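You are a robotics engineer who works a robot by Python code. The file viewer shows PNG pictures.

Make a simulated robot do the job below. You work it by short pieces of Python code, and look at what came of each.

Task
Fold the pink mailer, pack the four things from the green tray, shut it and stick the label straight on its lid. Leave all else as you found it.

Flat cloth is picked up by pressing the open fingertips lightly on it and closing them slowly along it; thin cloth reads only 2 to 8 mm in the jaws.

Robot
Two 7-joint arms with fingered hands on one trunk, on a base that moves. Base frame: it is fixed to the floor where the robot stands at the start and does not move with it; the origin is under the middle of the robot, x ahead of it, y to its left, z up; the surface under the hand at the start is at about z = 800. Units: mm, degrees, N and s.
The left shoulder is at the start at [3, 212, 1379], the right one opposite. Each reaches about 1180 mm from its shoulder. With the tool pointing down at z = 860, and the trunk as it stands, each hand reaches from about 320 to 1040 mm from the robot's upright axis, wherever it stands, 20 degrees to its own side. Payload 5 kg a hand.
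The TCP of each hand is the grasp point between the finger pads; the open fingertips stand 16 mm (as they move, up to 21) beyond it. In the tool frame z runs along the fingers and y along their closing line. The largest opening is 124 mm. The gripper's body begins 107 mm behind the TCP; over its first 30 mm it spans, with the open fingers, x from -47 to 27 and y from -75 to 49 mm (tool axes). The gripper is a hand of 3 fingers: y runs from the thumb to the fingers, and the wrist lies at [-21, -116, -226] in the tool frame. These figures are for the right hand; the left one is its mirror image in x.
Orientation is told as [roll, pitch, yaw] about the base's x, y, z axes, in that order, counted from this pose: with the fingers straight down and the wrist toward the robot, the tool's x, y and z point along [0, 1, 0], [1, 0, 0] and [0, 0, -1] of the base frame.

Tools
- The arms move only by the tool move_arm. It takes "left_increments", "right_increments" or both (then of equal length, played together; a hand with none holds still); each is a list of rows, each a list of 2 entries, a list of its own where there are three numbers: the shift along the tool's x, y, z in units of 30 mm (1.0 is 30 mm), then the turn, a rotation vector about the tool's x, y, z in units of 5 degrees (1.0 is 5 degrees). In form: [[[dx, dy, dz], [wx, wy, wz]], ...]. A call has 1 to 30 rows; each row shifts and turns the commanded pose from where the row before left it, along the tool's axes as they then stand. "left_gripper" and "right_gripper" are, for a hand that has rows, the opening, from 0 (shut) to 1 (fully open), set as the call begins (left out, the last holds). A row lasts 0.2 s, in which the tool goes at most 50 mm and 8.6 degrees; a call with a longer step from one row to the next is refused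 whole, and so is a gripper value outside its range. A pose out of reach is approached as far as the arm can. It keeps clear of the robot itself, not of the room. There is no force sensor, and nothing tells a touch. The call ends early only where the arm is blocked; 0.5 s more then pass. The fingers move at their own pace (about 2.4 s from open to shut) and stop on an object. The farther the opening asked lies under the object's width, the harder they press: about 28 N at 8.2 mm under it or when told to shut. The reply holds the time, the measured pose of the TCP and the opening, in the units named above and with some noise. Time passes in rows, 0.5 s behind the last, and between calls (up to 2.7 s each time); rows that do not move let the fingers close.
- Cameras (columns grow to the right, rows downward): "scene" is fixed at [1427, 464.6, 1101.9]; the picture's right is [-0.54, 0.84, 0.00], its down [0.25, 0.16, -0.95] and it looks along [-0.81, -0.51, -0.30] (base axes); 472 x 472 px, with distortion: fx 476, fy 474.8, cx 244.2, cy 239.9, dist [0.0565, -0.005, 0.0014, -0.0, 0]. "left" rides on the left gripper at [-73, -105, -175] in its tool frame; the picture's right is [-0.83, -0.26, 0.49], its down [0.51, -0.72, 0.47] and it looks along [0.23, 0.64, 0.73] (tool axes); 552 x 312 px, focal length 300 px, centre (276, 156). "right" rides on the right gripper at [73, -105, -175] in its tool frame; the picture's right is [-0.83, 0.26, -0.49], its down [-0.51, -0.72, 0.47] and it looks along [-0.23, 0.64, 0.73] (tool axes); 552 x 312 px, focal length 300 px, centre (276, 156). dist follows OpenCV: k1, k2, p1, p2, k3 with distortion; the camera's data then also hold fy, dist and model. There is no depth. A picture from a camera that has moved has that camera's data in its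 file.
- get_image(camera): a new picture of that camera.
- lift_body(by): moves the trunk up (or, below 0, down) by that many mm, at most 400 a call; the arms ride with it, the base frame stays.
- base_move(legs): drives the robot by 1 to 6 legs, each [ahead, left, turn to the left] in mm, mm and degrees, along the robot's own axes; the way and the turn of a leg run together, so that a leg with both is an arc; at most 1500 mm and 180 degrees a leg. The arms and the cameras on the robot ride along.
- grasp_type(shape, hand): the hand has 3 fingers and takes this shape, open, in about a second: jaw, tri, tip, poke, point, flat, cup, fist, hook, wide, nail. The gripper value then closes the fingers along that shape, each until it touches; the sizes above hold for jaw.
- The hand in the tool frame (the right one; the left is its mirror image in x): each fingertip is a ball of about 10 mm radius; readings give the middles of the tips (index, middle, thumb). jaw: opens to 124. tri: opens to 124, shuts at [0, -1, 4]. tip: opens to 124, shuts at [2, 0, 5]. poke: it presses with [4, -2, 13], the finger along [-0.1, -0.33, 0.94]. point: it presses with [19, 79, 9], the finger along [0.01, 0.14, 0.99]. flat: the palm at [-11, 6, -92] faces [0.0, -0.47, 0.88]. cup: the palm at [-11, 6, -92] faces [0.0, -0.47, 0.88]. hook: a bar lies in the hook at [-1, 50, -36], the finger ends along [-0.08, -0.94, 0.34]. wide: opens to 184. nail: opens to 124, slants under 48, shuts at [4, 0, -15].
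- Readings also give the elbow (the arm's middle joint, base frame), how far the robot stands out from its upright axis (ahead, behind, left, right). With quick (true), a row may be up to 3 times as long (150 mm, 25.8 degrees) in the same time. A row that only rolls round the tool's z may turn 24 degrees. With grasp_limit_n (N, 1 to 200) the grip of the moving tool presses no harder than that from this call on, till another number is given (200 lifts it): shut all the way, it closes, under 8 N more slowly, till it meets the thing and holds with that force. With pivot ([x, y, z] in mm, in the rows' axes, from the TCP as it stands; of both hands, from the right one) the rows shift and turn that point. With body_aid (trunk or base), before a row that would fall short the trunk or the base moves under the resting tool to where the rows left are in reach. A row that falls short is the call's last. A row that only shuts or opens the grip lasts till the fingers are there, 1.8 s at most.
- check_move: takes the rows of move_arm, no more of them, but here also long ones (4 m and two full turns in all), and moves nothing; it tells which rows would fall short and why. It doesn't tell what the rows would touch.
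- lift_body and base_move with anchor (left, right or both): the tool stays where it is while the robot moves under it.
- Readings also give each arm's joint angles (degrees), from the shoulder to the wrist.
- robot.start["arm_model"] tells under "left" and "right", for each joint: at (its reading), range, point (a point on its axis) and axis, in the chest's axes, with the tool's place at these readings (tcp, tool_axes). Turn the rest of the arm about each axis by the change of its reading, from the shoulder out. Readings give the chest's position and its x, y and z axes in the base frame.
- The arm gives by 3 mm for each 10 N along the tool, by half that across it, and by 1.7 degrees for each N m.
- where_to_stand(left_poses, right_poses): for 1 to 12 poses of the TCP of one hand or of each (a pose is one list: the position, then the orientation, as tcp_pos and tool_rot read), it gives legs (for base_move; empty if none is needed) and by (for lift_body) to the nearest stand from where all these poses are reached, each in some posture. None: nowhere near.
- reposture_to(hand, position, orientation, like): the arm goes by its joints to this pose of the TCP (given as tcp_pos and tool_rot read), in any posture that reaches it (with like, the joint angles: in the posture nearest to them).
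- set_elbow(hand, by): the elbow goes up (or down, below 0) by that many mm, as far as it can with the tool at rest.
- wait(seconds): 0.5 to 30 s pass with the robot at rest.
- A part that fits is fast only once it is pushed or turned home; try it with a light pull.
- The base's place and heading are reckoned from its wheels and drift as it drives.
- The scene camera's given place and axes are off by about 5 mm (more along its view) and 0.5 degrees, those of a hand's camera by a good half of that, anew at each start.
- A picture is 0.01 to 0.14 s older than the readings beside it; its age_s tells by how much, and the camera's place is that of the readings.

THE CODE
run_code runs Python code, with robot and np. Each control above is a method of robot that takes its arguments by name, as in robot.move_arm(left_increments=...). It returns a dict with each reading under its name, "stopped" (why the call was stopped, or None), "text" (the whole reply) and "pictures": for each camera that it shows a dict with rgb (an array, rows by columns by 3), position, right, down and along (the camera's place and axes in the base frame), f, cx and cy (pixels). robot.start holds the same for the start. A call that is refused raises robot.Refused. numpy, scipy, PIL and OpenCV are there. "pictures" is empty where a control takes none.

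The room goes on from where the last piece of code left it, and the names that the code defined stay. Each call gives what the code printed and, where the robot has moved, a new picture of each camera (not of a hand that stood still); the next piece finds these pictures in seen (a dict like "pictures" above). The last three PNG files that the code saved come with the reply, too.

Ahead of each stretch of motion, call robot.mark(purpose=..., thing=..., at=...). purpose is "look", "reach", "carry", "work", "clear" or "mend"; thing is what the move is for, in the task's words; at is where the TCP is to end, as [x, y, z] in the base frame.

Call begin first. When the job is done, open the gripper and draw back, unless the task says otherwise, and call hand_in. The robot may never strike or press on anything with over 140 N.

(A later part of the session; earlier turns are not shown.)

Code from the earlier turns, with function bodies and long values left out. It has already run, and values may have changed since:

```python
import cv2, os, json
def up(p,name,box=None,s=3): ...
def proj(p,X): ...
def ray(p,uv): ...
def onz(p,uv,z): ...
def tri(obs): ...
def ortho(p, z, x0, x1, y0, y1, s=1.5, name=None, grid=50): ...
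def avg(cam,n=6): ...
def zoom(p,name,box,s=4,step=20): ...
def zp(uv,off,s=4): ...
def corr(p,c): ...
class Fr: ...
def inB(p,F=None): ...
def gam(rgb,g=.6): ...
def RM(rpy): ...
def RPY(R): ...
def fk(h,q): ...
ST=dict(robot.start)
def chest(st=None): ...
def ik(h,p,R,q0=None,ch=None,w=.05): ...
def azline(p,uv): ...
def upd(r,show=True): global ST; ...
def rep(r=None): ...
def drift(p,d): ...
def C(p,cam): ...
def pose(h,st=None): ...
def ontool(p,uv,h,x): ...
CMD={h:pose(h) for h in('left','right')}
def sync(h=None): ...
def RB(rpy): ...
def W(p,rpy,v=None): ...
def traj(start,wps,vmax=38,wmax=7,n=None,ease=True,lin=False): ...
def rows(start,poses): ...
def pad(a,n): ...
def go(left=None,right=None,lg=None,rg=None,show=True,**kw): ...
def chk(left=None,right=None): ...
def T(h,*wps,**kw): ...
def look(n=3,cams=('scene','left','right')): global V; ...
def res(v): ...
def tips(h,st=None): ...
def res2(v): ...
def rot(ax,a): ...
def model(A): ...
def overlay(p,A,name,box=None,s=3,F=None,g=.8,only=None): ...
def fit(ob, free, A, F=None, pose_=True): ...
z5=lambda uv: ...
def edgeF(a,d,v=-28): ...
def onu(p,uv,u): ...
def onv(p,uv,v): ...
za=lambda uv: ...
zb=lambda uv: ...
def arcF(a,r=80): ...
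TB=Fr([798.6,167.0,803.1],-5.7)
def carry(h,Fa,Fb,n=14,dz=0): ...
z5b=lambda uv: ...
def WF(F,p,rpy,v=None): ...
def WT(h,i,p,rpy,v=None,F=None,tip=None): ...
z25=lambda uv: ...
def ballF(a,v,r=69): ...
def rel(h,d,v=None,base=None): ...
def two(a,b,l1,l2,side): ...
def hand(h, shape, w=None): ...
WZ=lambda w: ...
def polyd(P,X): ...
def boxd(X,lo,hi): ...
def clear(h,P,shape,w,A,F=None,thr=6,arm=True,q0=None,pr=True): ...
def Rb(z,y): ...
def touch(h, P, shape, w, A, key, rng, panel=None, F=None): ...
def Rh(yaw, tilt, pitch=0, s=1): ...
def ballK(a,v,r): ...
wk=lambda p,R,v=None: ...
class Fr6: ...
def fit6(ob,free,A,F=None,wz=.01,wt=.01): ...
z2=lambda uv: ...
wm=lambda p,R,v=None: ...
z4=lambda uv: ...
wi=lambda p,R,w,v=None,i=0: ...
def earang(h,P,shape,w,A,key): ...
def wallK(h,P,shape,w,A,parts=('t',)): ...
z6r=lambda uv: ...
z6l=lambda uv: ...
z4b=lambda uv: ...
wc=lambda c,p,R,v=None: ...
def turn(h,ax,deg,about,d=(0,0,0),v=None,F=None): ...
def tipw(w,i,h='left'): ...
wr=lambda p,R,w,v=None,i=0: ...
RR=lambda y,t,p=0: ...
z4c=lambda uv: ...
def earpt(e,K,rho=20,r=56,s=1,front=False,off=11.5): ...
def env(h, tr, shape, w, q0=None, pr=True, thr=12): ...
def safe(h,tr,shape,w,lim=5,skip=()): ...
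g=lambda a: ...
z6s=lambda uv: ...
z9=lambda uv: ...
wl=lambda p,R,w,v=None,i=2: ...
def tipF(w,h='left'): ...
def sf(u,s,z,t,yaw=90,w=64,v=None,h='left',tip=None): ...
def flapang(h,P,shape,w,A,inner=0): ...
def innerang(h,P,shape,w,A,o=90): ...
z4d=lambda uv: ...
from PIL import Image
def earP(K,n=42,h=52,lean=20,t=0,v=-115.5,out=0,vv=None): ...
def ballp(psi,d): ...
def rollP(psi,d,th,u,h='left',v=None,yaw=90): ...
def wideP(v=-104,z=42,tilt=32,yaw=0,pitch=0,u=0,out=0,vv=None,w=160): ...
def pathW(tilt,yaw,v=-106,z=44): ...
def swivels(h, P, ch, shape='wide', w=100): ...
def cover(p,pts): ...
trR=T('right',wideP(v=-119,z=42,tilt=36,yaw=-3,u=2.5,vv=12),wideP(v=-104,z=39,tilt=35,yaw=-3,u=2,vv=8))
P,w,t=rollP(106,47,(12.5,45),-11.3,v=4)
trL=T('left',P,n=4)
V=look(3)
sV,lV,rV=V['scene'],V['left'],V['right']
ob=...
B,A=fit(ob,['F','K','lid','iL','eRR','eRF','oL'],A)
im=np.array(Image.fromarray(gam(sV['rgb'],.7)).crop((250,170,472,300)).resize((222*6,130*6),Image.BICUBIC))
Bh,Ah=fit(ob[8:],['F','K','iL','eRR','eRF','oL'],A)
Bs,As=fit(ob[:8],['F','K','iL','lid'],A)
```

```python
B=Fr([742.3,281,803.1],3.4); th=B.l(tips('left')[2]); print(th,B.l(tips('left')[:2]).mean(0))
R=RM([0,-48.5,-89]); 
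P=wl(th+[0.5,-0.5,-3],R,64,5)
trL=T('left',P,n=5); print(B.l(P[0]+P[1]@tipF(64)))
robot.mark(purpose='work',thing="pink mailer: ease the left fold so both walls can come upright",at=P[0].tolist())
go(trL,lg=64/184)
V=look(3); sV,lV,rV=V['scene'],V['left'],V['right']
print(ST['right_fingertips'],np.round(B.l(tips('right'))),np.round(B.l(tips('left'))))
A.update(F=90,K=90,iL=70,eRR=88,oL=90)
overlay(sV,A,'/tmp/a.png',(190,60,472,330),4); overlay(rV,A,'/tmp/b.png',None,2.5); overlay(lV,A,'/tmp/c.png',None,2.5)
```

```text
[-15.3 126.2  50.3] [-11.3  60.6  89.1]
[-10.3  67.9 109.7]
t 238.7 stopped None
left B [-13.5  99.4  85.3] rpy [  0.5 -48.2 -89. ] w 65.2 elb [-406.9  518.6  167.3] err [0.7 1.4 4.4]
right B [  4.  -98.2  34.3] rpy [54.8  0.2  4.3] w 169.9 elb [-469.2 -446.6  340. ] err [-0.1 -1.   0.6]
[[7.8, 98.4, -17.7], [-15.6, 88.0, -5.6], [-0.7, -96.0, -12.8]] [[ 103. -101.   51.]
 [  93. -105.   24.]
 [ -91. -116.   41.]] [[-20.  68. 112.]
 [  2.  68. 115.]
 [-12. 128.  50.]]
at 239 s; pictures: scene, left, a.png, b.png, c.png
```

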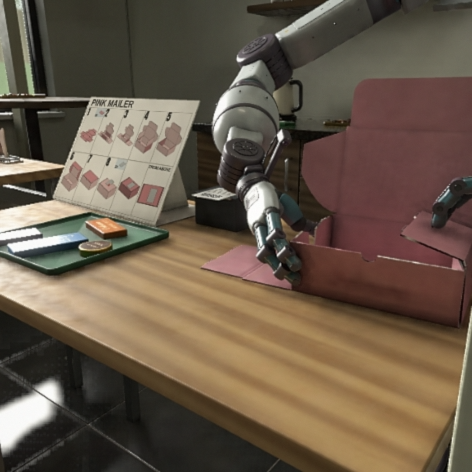

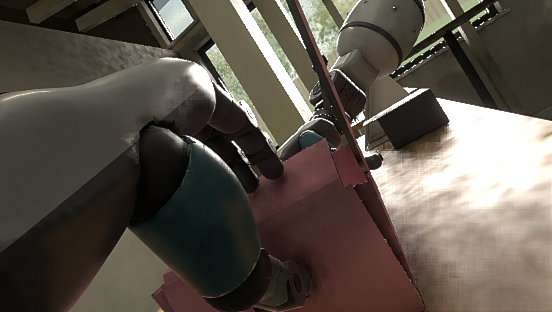

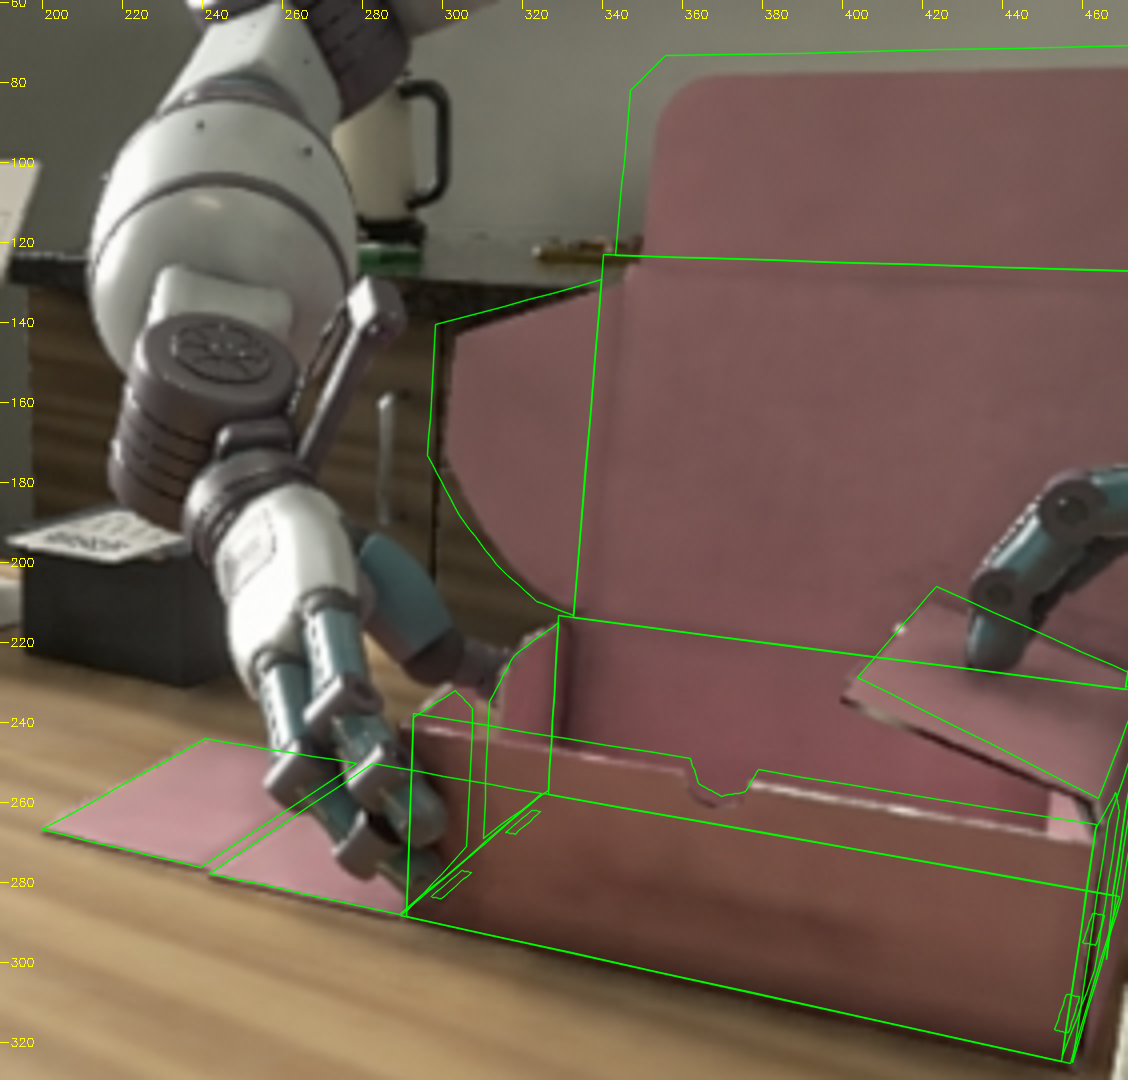

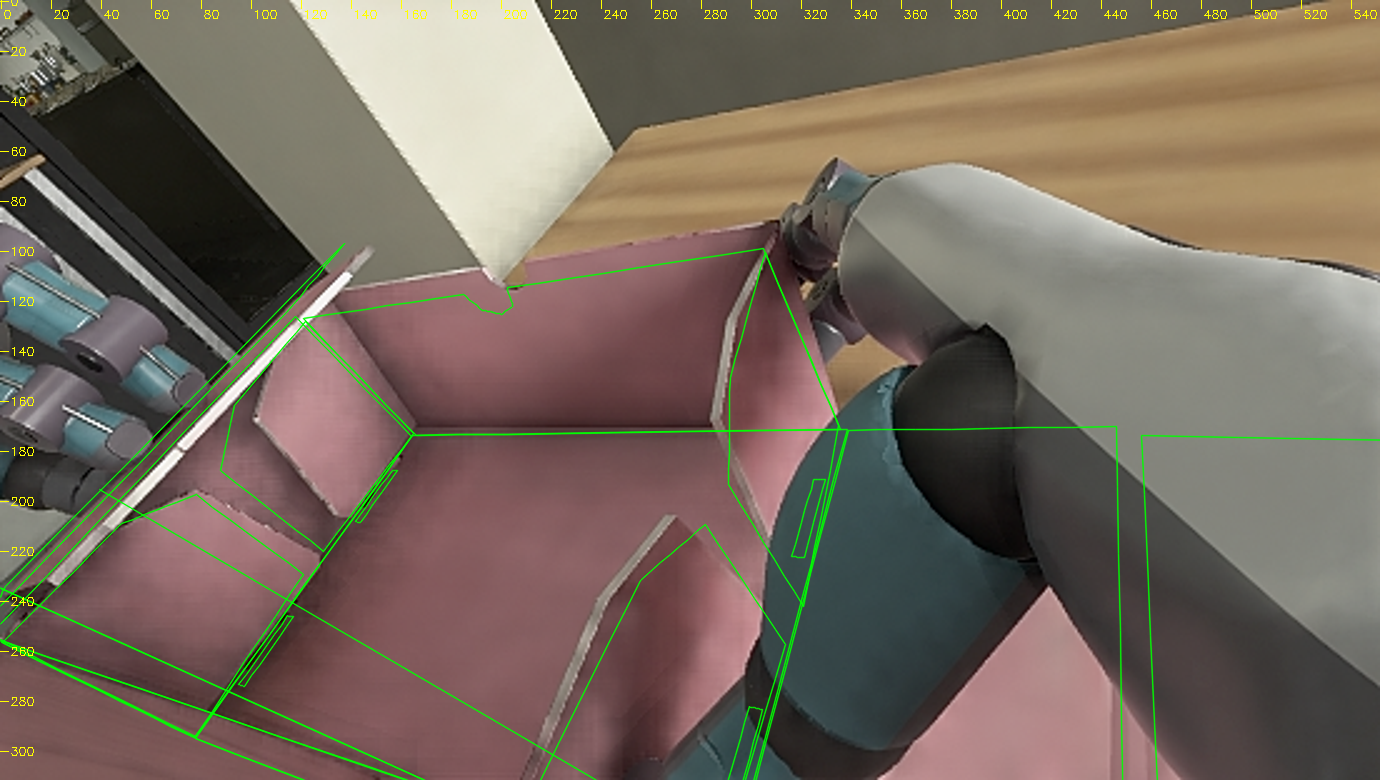

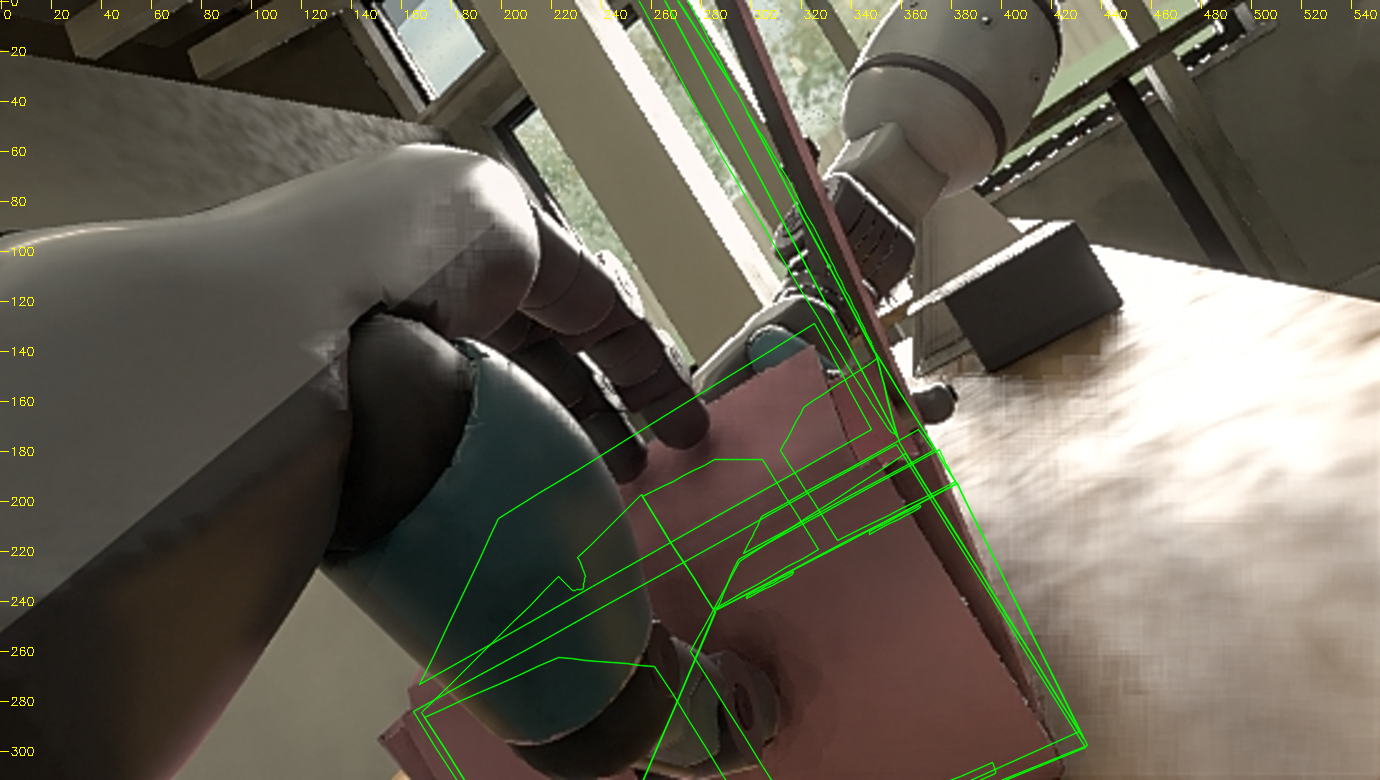

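```python
robot.mark(purpose='work',thing="pink mailer: squeeze its front and back walls upright",at=CMD['right'][0].tolist())
go(None,[CMD['right'][:2]]*3,rg=153/184,grasp_limit_n=18)
V=look(3); sV,lV,rV=V['scene'],V['left'],V['right']
print(ST['right_fingertips'],np.round(B.l(tips('right'))),np.round(B.l(tips('left'))))
overlay(sV,A,'/tmp/a.png',(190,60,472,330),4); overlay(rV,A,'/tmp/b.png',None,2.5); overlay(lV,A,'/tmp/c.png',None,2.5)
```

```text
t 239.6 stopped None
left B [-14.9 101.1  83.6] rpy [  0.4 -48.4 -88.9] w 62.2 elb [-406.9  518.6  167.3] err [-0.7  3.1  2.7]
right B [  4.1 -98.6  34.3] rpy [54.8  0.2  4.3] w 170.0 elb [-469.2 -446.6  340. ] err [-0.  -1.4  0.6]
[[8.1, 97.7, -16.9], [-15.6, 88.0, -5.6], [-1.0, -96.8, -12.4]] [[ 102. -100.   50.]
 [  93. -106.   24.]
 [ -92. -117.   41.]] [[-22.  70. 110.]
 [  1.  70. 113.]
 [-15. 126.  51.]]
at 240 s; pictures: scene, left, a.png, b.png, c.png
```

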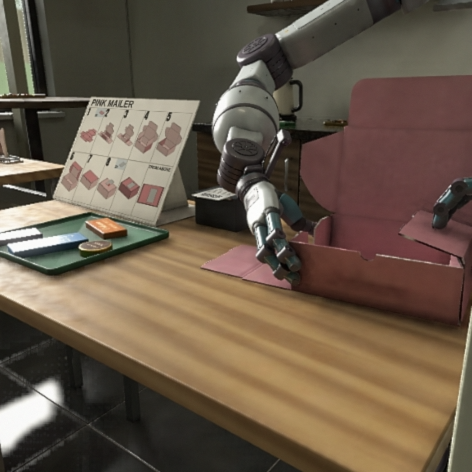

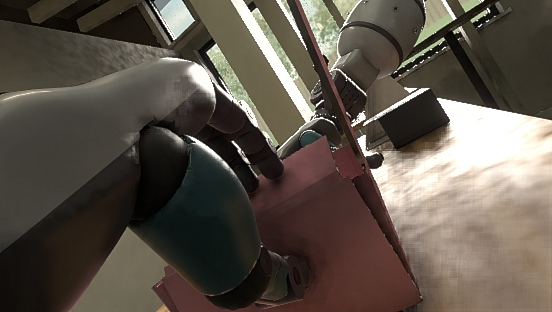

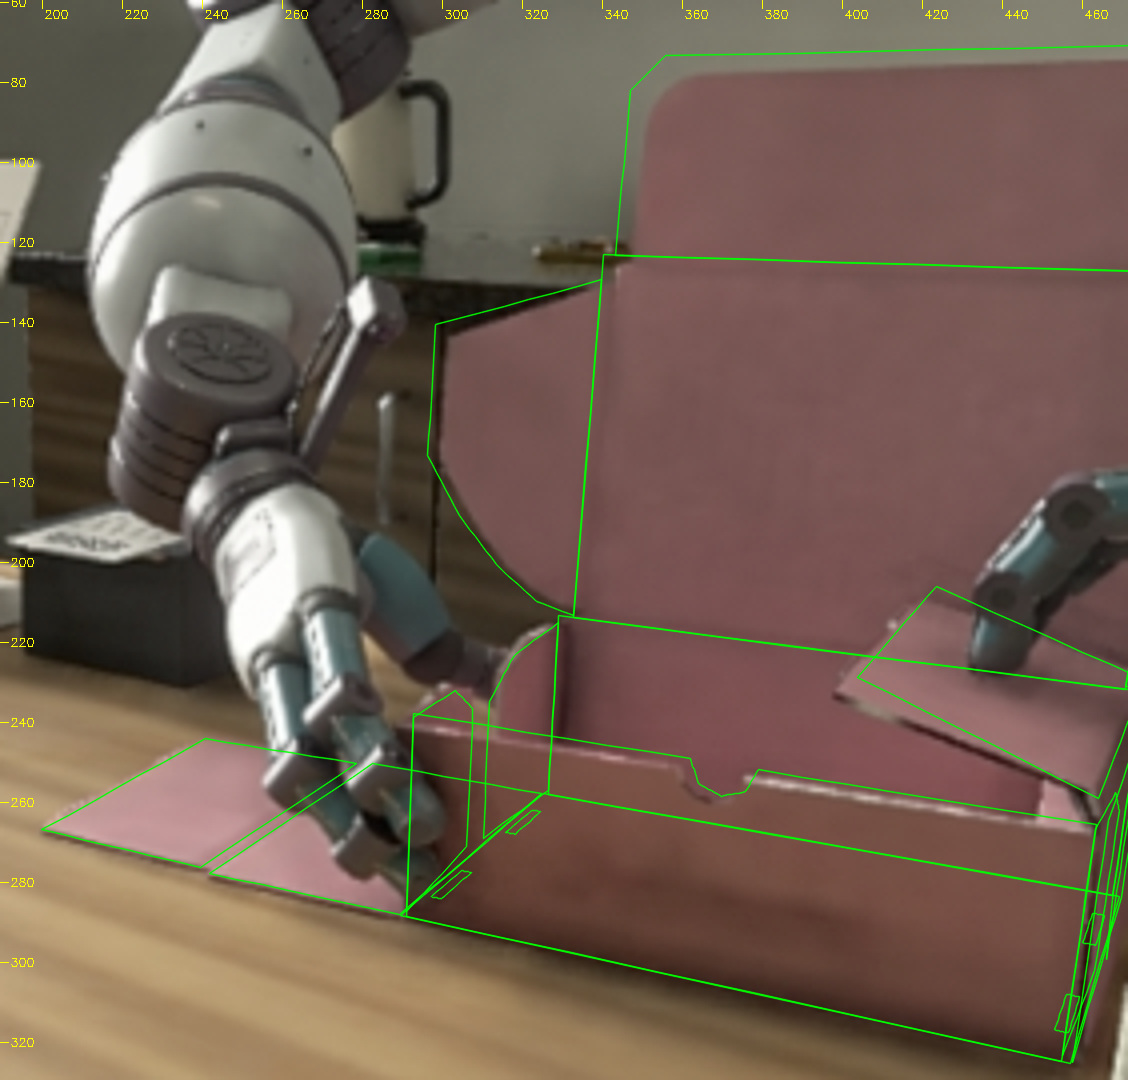

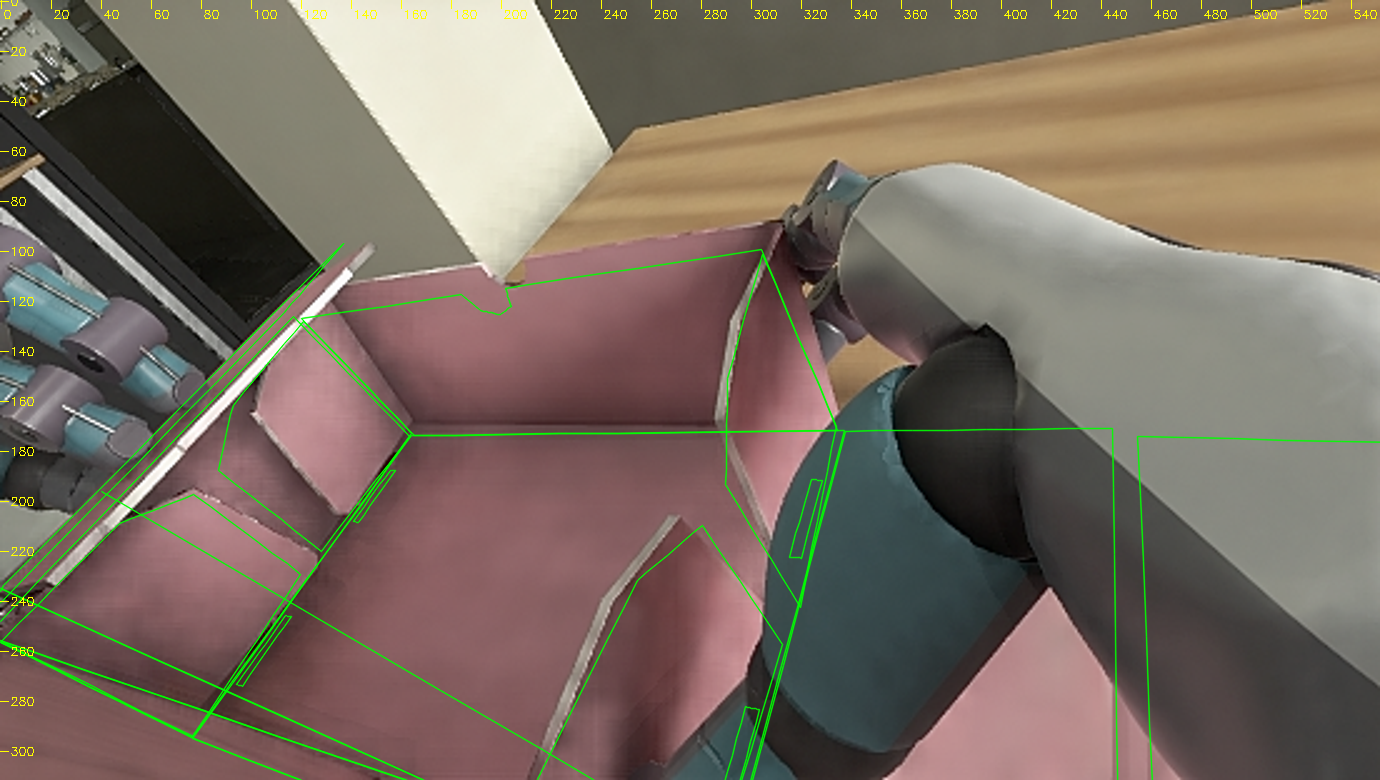

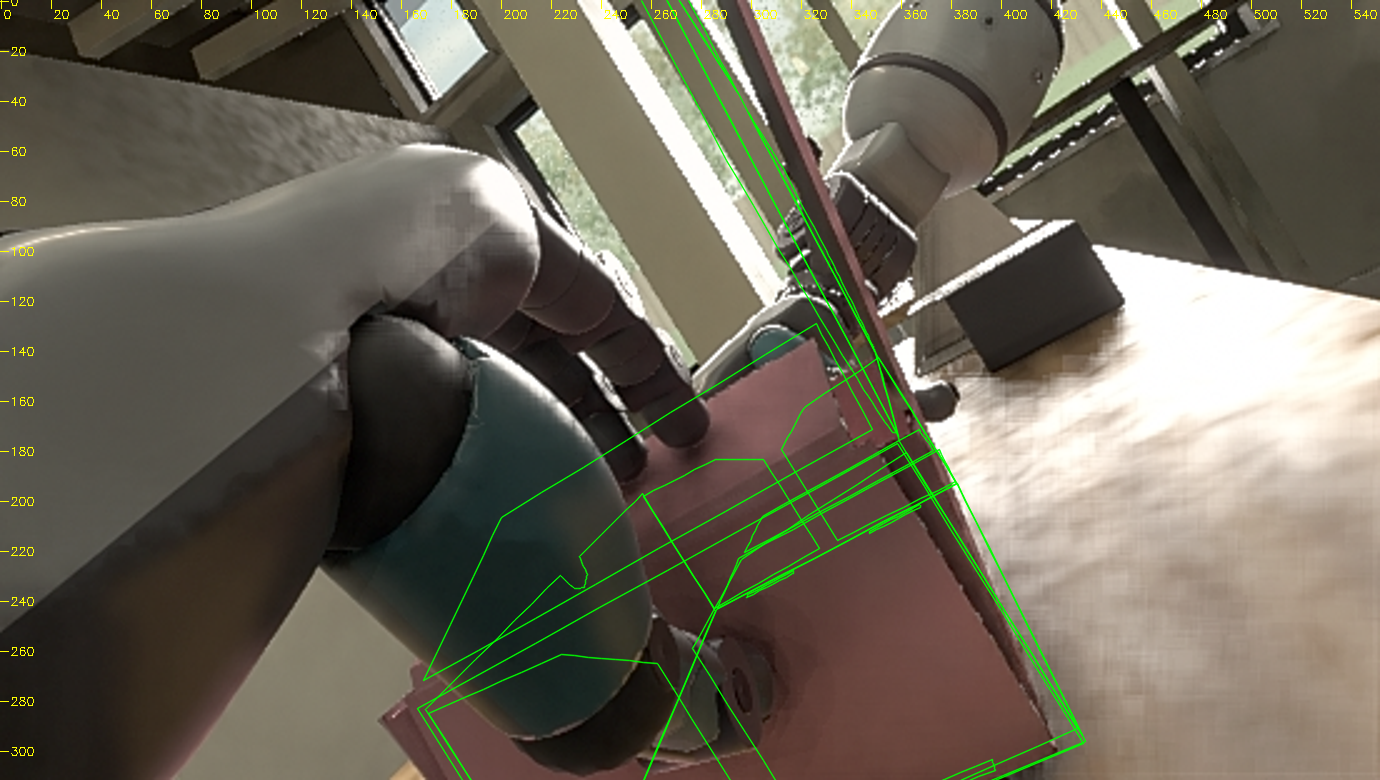

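```python
trL=T('left',rel('left',(0,7,0.5),v=2.5),n=4)
robot.mark(purpose='work',thing="pink mailer: ease the left wall so the front wall can come upright",at=trL[-1][0].tolist())
go(trL,lg=68/184)
V=look(3); sV,lV,rV=V['scene'],V['left'],V['right']
print(ST['right_fingertips'],np.round(B.l(tips('right'))),np.round(B.l(tips('left'))))
overlay(sV,A,'/tmp/a.png',(190,60,472,330),4); overlay(rV,A,'/tmp/b.png',None,2.5); overlay(lV,A,'/tmp/c.png',None,2.5)
```

```text
t 241.0 stopped None
left B [-14.8 105.   83.9] rpy [  0.4 -48.8 -88.9] w 65.3 elb [-409.4  519.3  165.9] err [-0.5 -0.   2.5]
right B [  3.9 -97.   34.6] rpy [54.9  0.1  4.3] w 169.7 elb [-470.8 -442.1  344.8] err [-0.2  0.2  0.9]
[[8.5, 97.1, -15.9], [-16.1, 86.7, -5.9], [0.2, -95.7, -12.8]] [[ 101.  -98.   51.]
 [  91. -105.   25.]
 [ -91. -115.   42.]] [[-23.  73. 113.]
 [  1.  74. 114.]
 [-15. 130.  50.]]
at 241 s; pictures: scene, left, a.png, b.png, c.png
```

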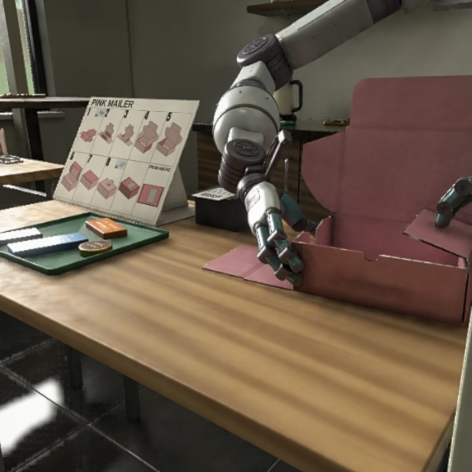

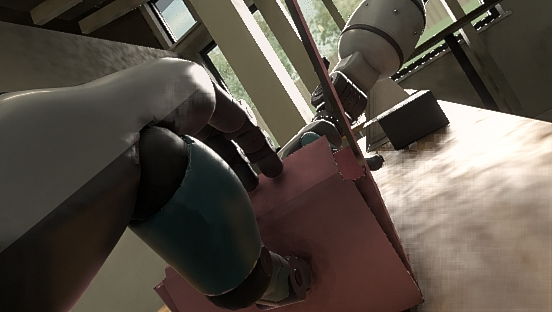

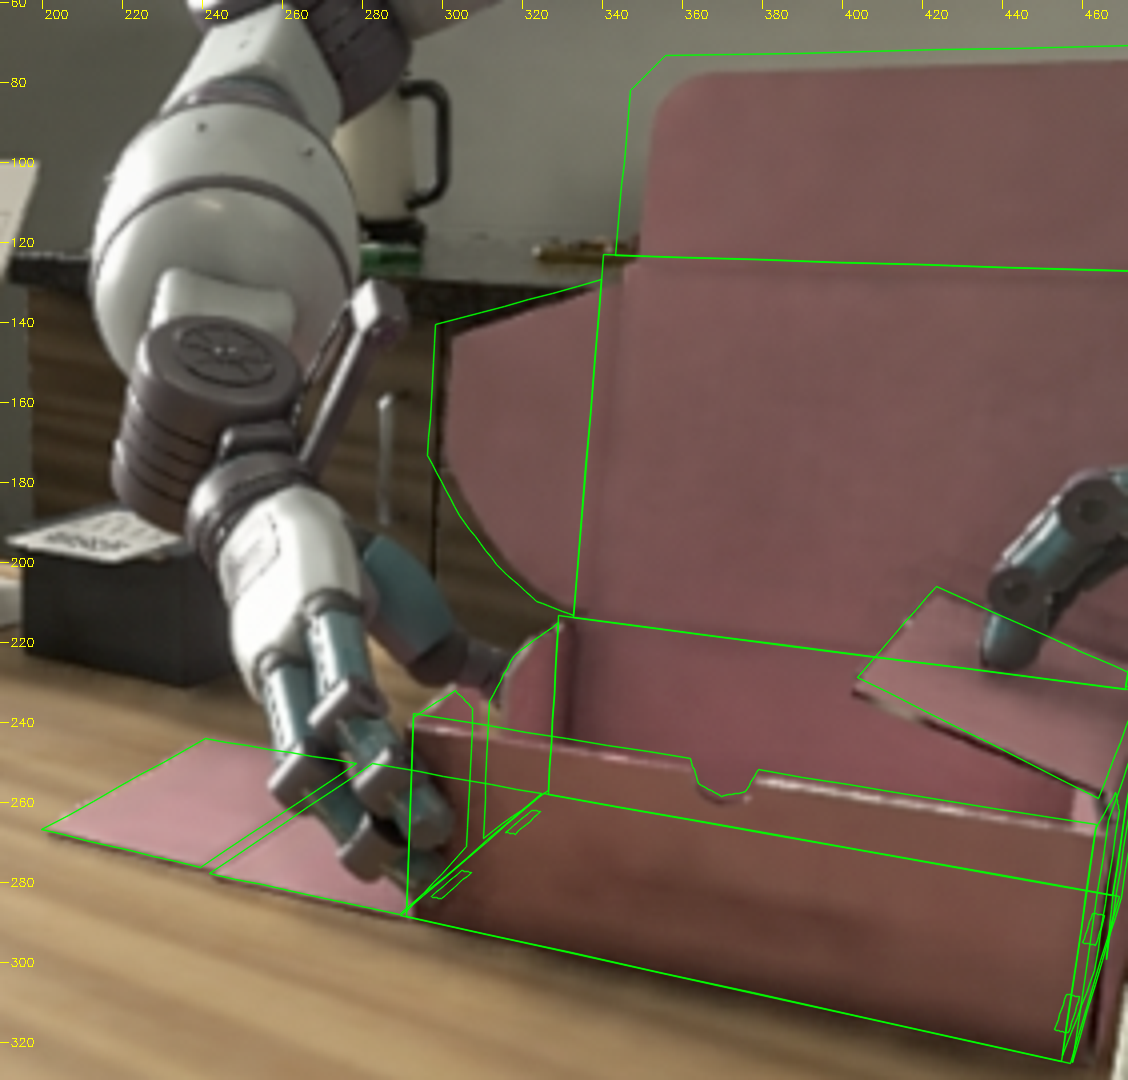

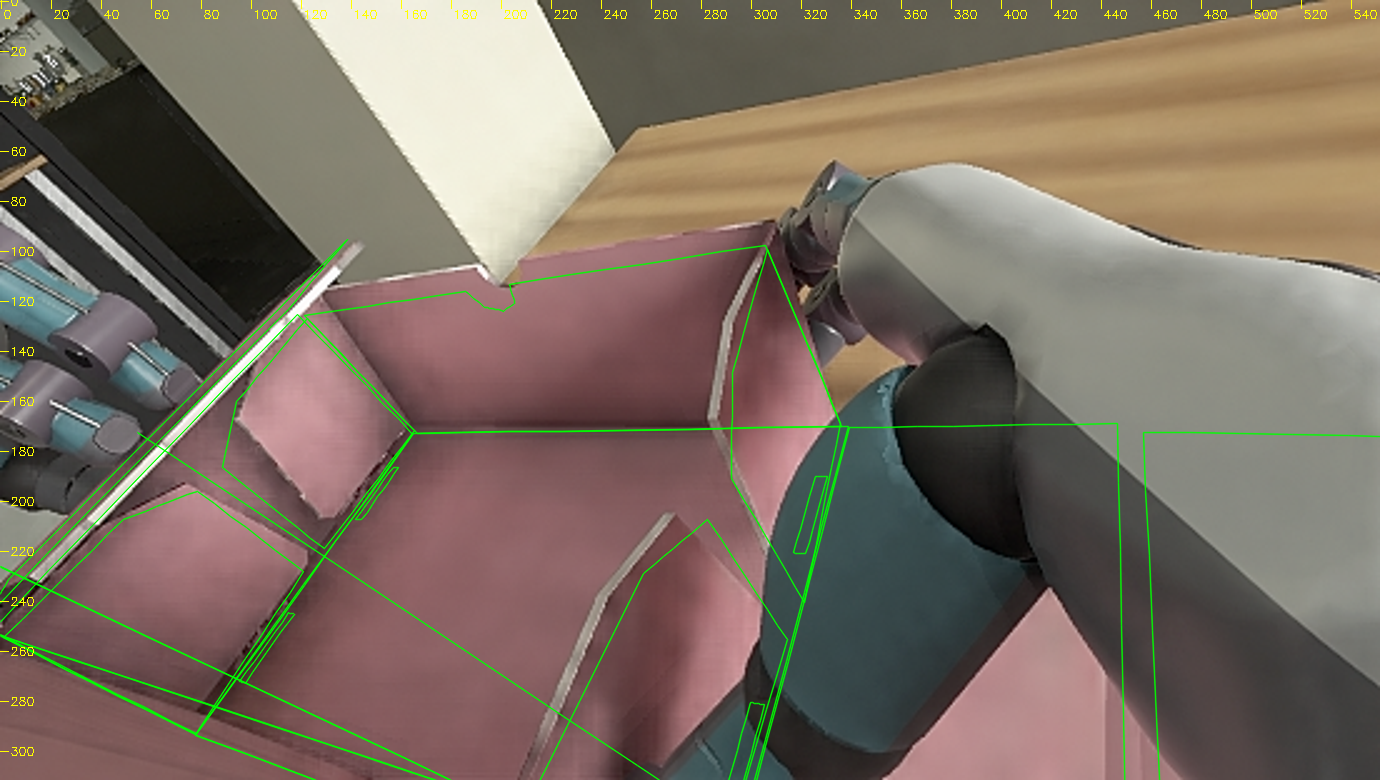

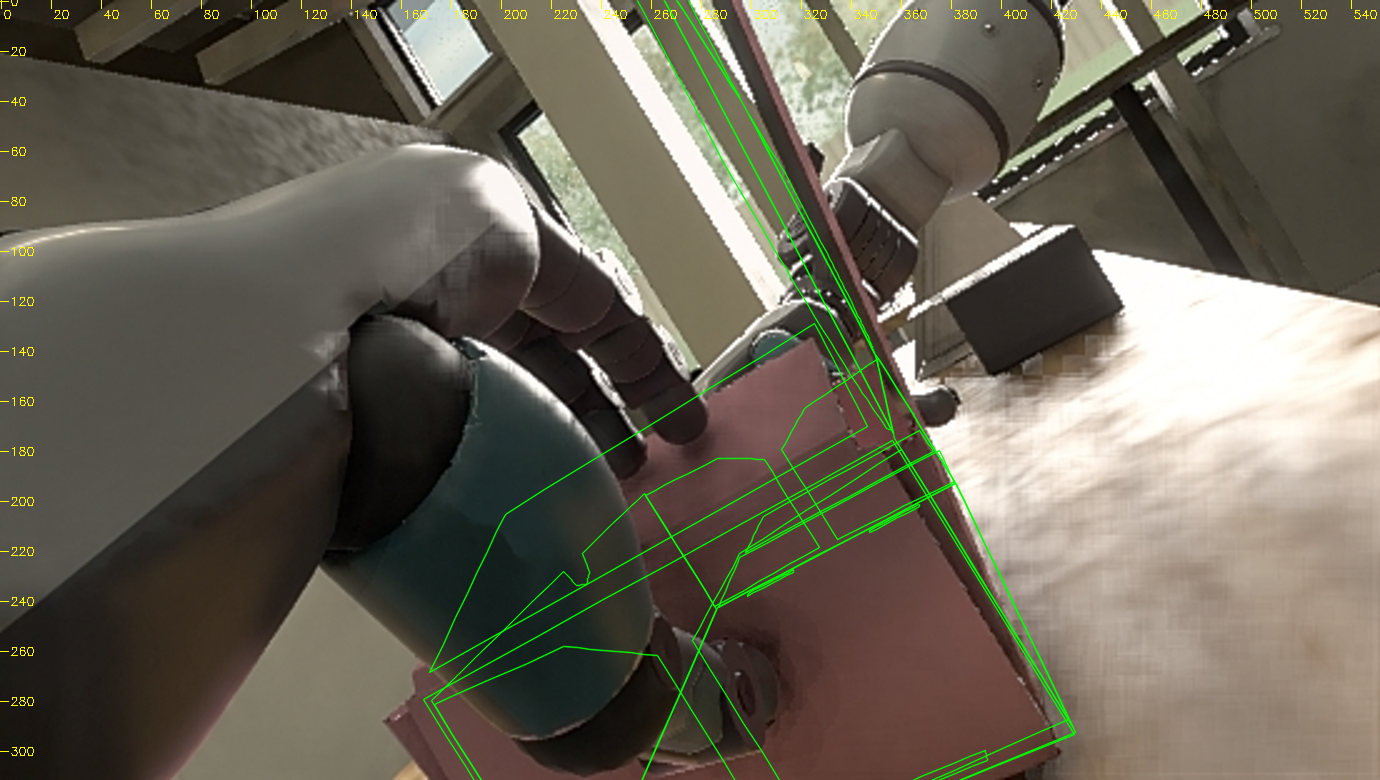

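```python
V=look(6); sV,lV,rV=V['scene'],V['left'],V['right']
zoom(rV,'/tmp/a.png',(0,80,220,312),5); zoom(rV,'/tmp/b.png',(180,70,360,312),4.5); zoom(lV,'/tmp/c.png',(140,120,440,312),4.5)
```

```text
at 241 s; pictures: a.png, b.png, c.png
```

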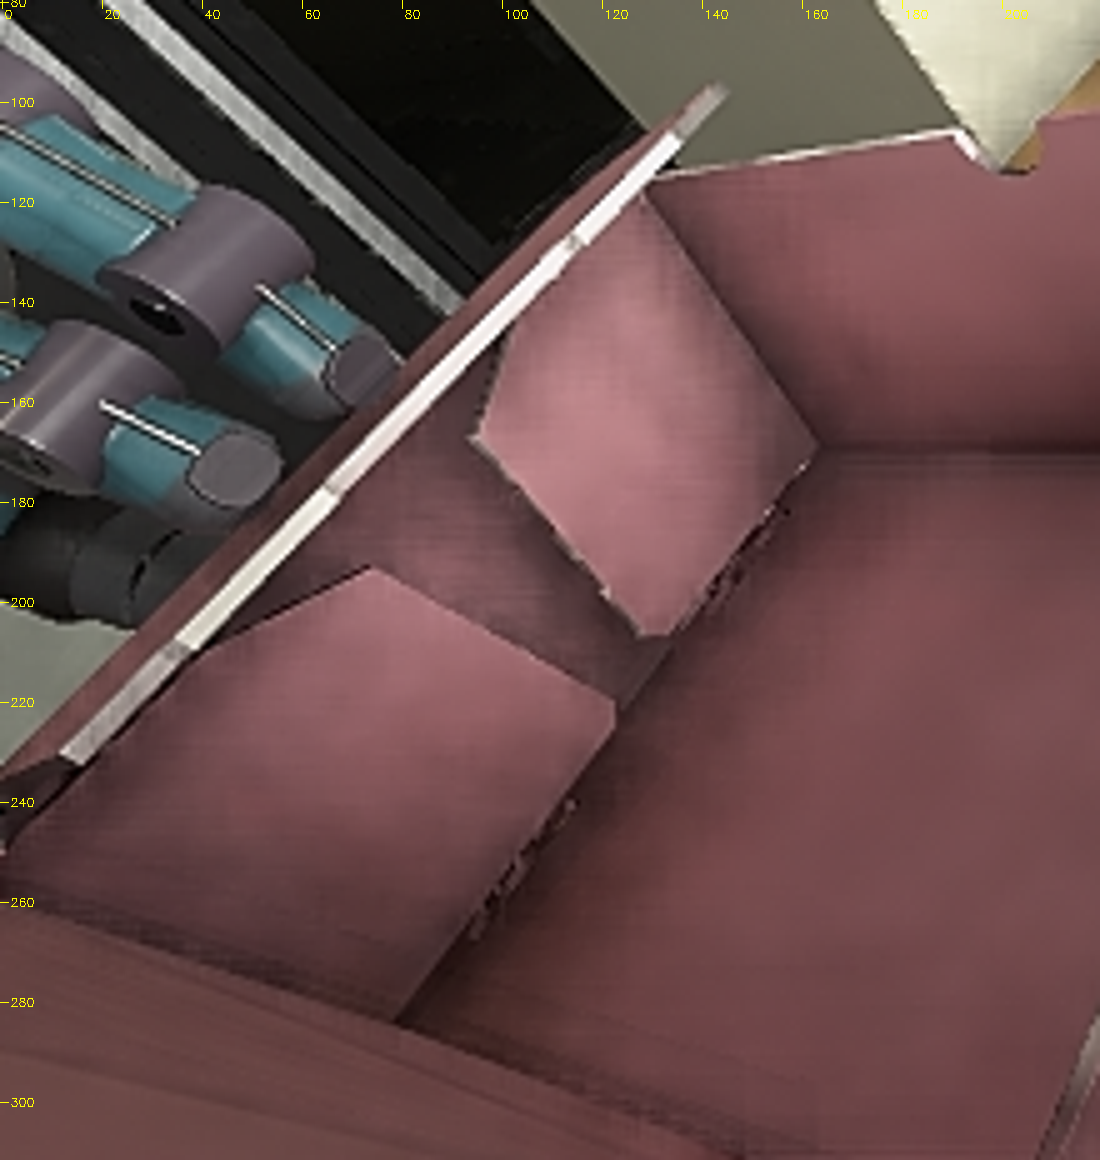

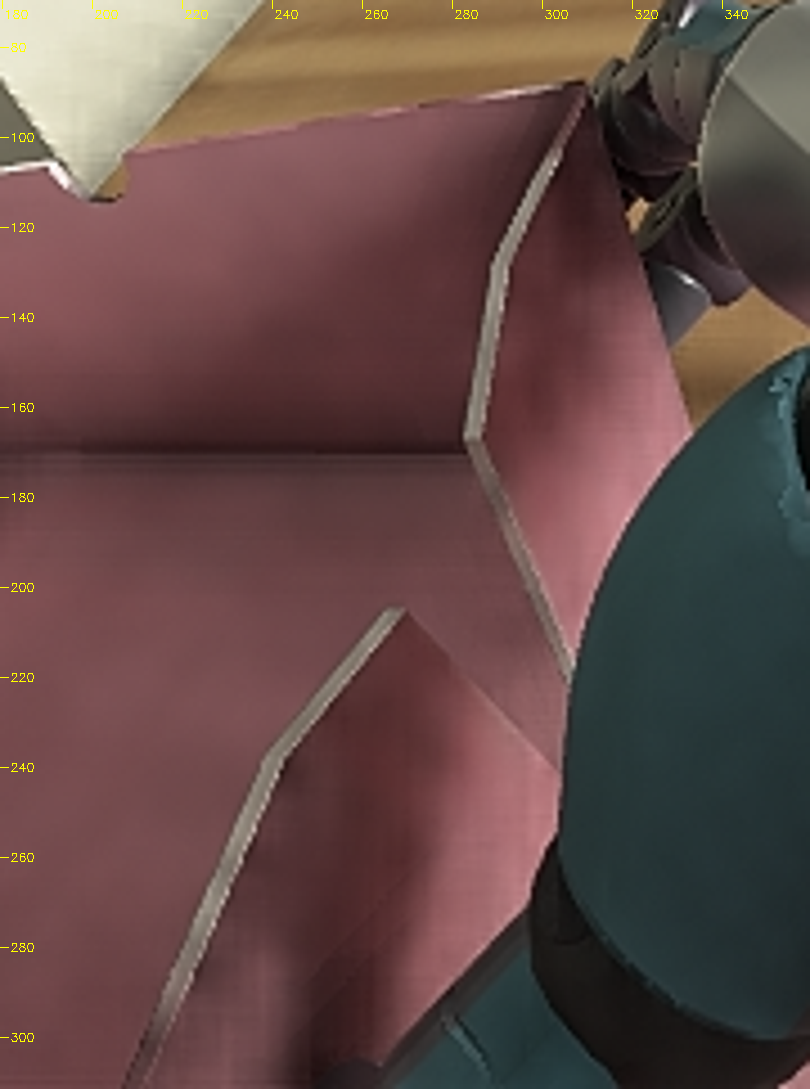

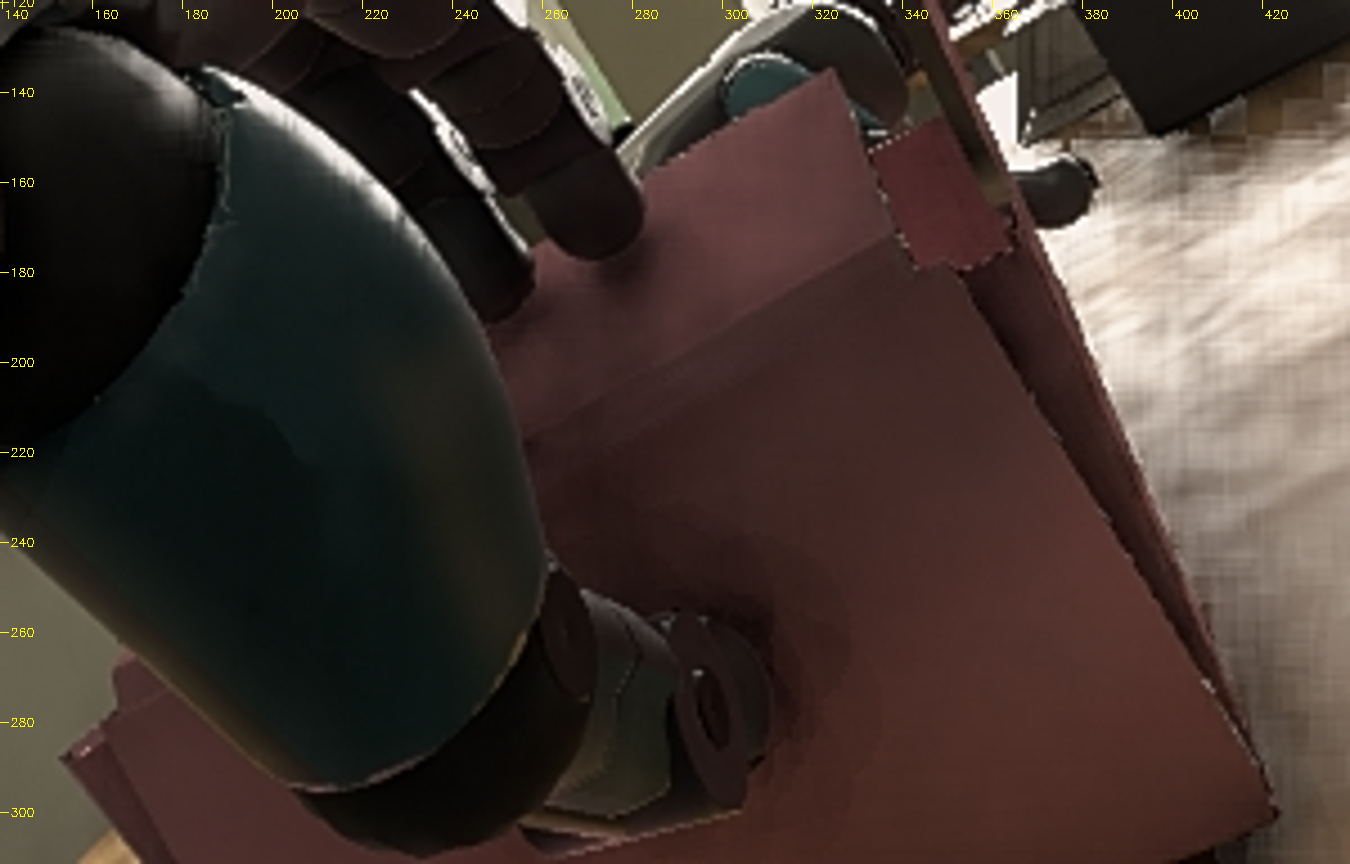

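```python
ob=[(rV,'F',(159.5,114.5),(128.5,115.5)),(rV,'F',(148,0),(202.5,114)),(rV,'F',(159.5,-114.5),(309.5,88)),(rV,'base',(77,113),(163.5,169)),(rV,'base',(-77,113),(79.5,284)),(rV,'iL',(70.5,287.5),(143.5,97)),(rV,'iL',(-70.5,287.5),(13,231)),(rV,'eLF',(141,186.5),(94.5,167)),(rV,'eLR',(-141,186.5),(74,193)),(rV,'eRR',(-141,-186.5),(267.5,205)),(rV,'eRF',(141,-186.5),(285,166.5)),(rV,'eRF',(155,-163),(290.5,128)),(rV,'eRR',(-155,-163),(240.5,238)),
(lV,'base',(-78,117.5),(423,300)),(lV,'K',(-161,114.5),(364,175)),(lV,'F',(159.5,114.5),(154,287)),(lV,'oL',(77.5,201),(162,281)),(lV,'oL',(-77.5,201),(353,179)),(lV,'iL',(-70.5,287.5),(324.5,135))]
Bq,Aq=fit6(ob,['F','K','iL','eRR','eRF','oL','eLF','eLR'],A)
Bq2,Aq2=fit6(ob[:13],['F','K','iL','eRR','eRF','eLF','eLR'],A)
for uv in[(364,175),(353,179),(154,287),(162,281),(423,300)]:
    o=Bq.l(lV['position']); d=Bq.R.T@ray(lV,uv) if np.ndim(ray(lV,uv))==1 else None
    print(uv,np.round(o+d*(117-o[1])/d[1],1))
```

```text
fit6 shift [3.9 4.5 0.5] rot [ 0.6 -0.8 -0.7] {'F': 81.4, 'K': 84.2, 'iL': 72.9, 'eRR': 89.6, 'eRF': 87.1, 'oL': 90.6, 'eLF': 98.6, 'eLR': 96.1} res [-0.7 -0.   2.5  0.5 -1.8 -0.4  2.2  0.1  1.6  2.9 -1.1 -0.8 -0.1  0.5  0.1  0.6 -0.1  0.4 -0.3  3.   0.4  0.5 -0.6 -0.1  0.4 -2.4  0.5  0.7  0.1 -2.1 -1.1
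  0.9 -0.5 -1.5 -2.9  0.3  1.1  0.6]
fit6 shift [3.9 4.7 1.7] rot [ 0.9 -0.4 -0.6] {'F': 81.8, 'K': 82.9, 'iL': 74.8, 'eRR': 88.5, 'eRF': 87.4, 'eLF': 99.4, 'eLR': 102.3} res [-1.4 -1.   2.2 -0.1 -1.5 -0.5  1.4 -0.6 -0.4  1.8  0.  -0.7  0.7 -0.7 -0.  -0.3 -0.4  0.7  0.   2.6  0.3  0.5 -0.4 -0.2 -0.1 -1.7]
(364, 175) [-85.8 117.   82. ]
(353, 179) [-79.1 117.   82.9]
(154, 287) [ 86.4 117.   81.3]
(162, 281) [ 77.4 117.   82.4]
(423, 300) [-77.9 117.    0.2]
at 241 s; pictures: none, as the robot has not moved
```

```python
robot.mark(purpose='work',thing="pink mailer: squeeze its front and back walls upright",at=CMD['right'][0].tolist())
go(None,[CMD['right'][:2]],rg=176/184,show=False); print(ST['right_fingertips'])
go(None,[CMD['right'][:2]]*3,rg=150/184,grasp_limit_n=15)
V=look(3); sV,lV,rV=V['scene'],V['left'],V['right']
print(ST['right_fingertips'],np.round(B.l(tips('right'))),np.round(B.l(tips('left'))))
overlay(sV,A,'/tmp/a.png',(190,60,472,330),4); overlay(rV,A,'/tmp/b.png',None,2.5); overlay(lV,A,'/tmp/c.png',None,2.5)
```

```text
[[8.0, 97.6, -16.7], [-15.5, 89.8, -9.2], [-1.3, -100.1, -18.6]]
t 243.3 stopped None
left B [-15.1 105.7  84.9] rpy [  0.2 -48.7 -88.8] w 66.4 elb [-408.3  521.6  167.7] err [-0.8  0.7  3.5]
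right B [  4.4 -98.6  33.6] rpy [54.7 -0.1  3.9] w 169.4 elb [-469.7 -443.9  343.2] err [ 0.3 -1.5 -0.1]
[[8.4, 94.0, -13.8], [-15.7, 86.8, -6.3], [-0.9, -95.5, -13.7]] [[  99.  -99.   49.]
 [  92. -107.   25.]
 [ -90. -117.   41.]] [[-23.  73. 114.]
 [  1.  75. 115.]
 [-14. 132.  50.]]
at 243 s; pictures: scene, a.png, b.png, c.png
```

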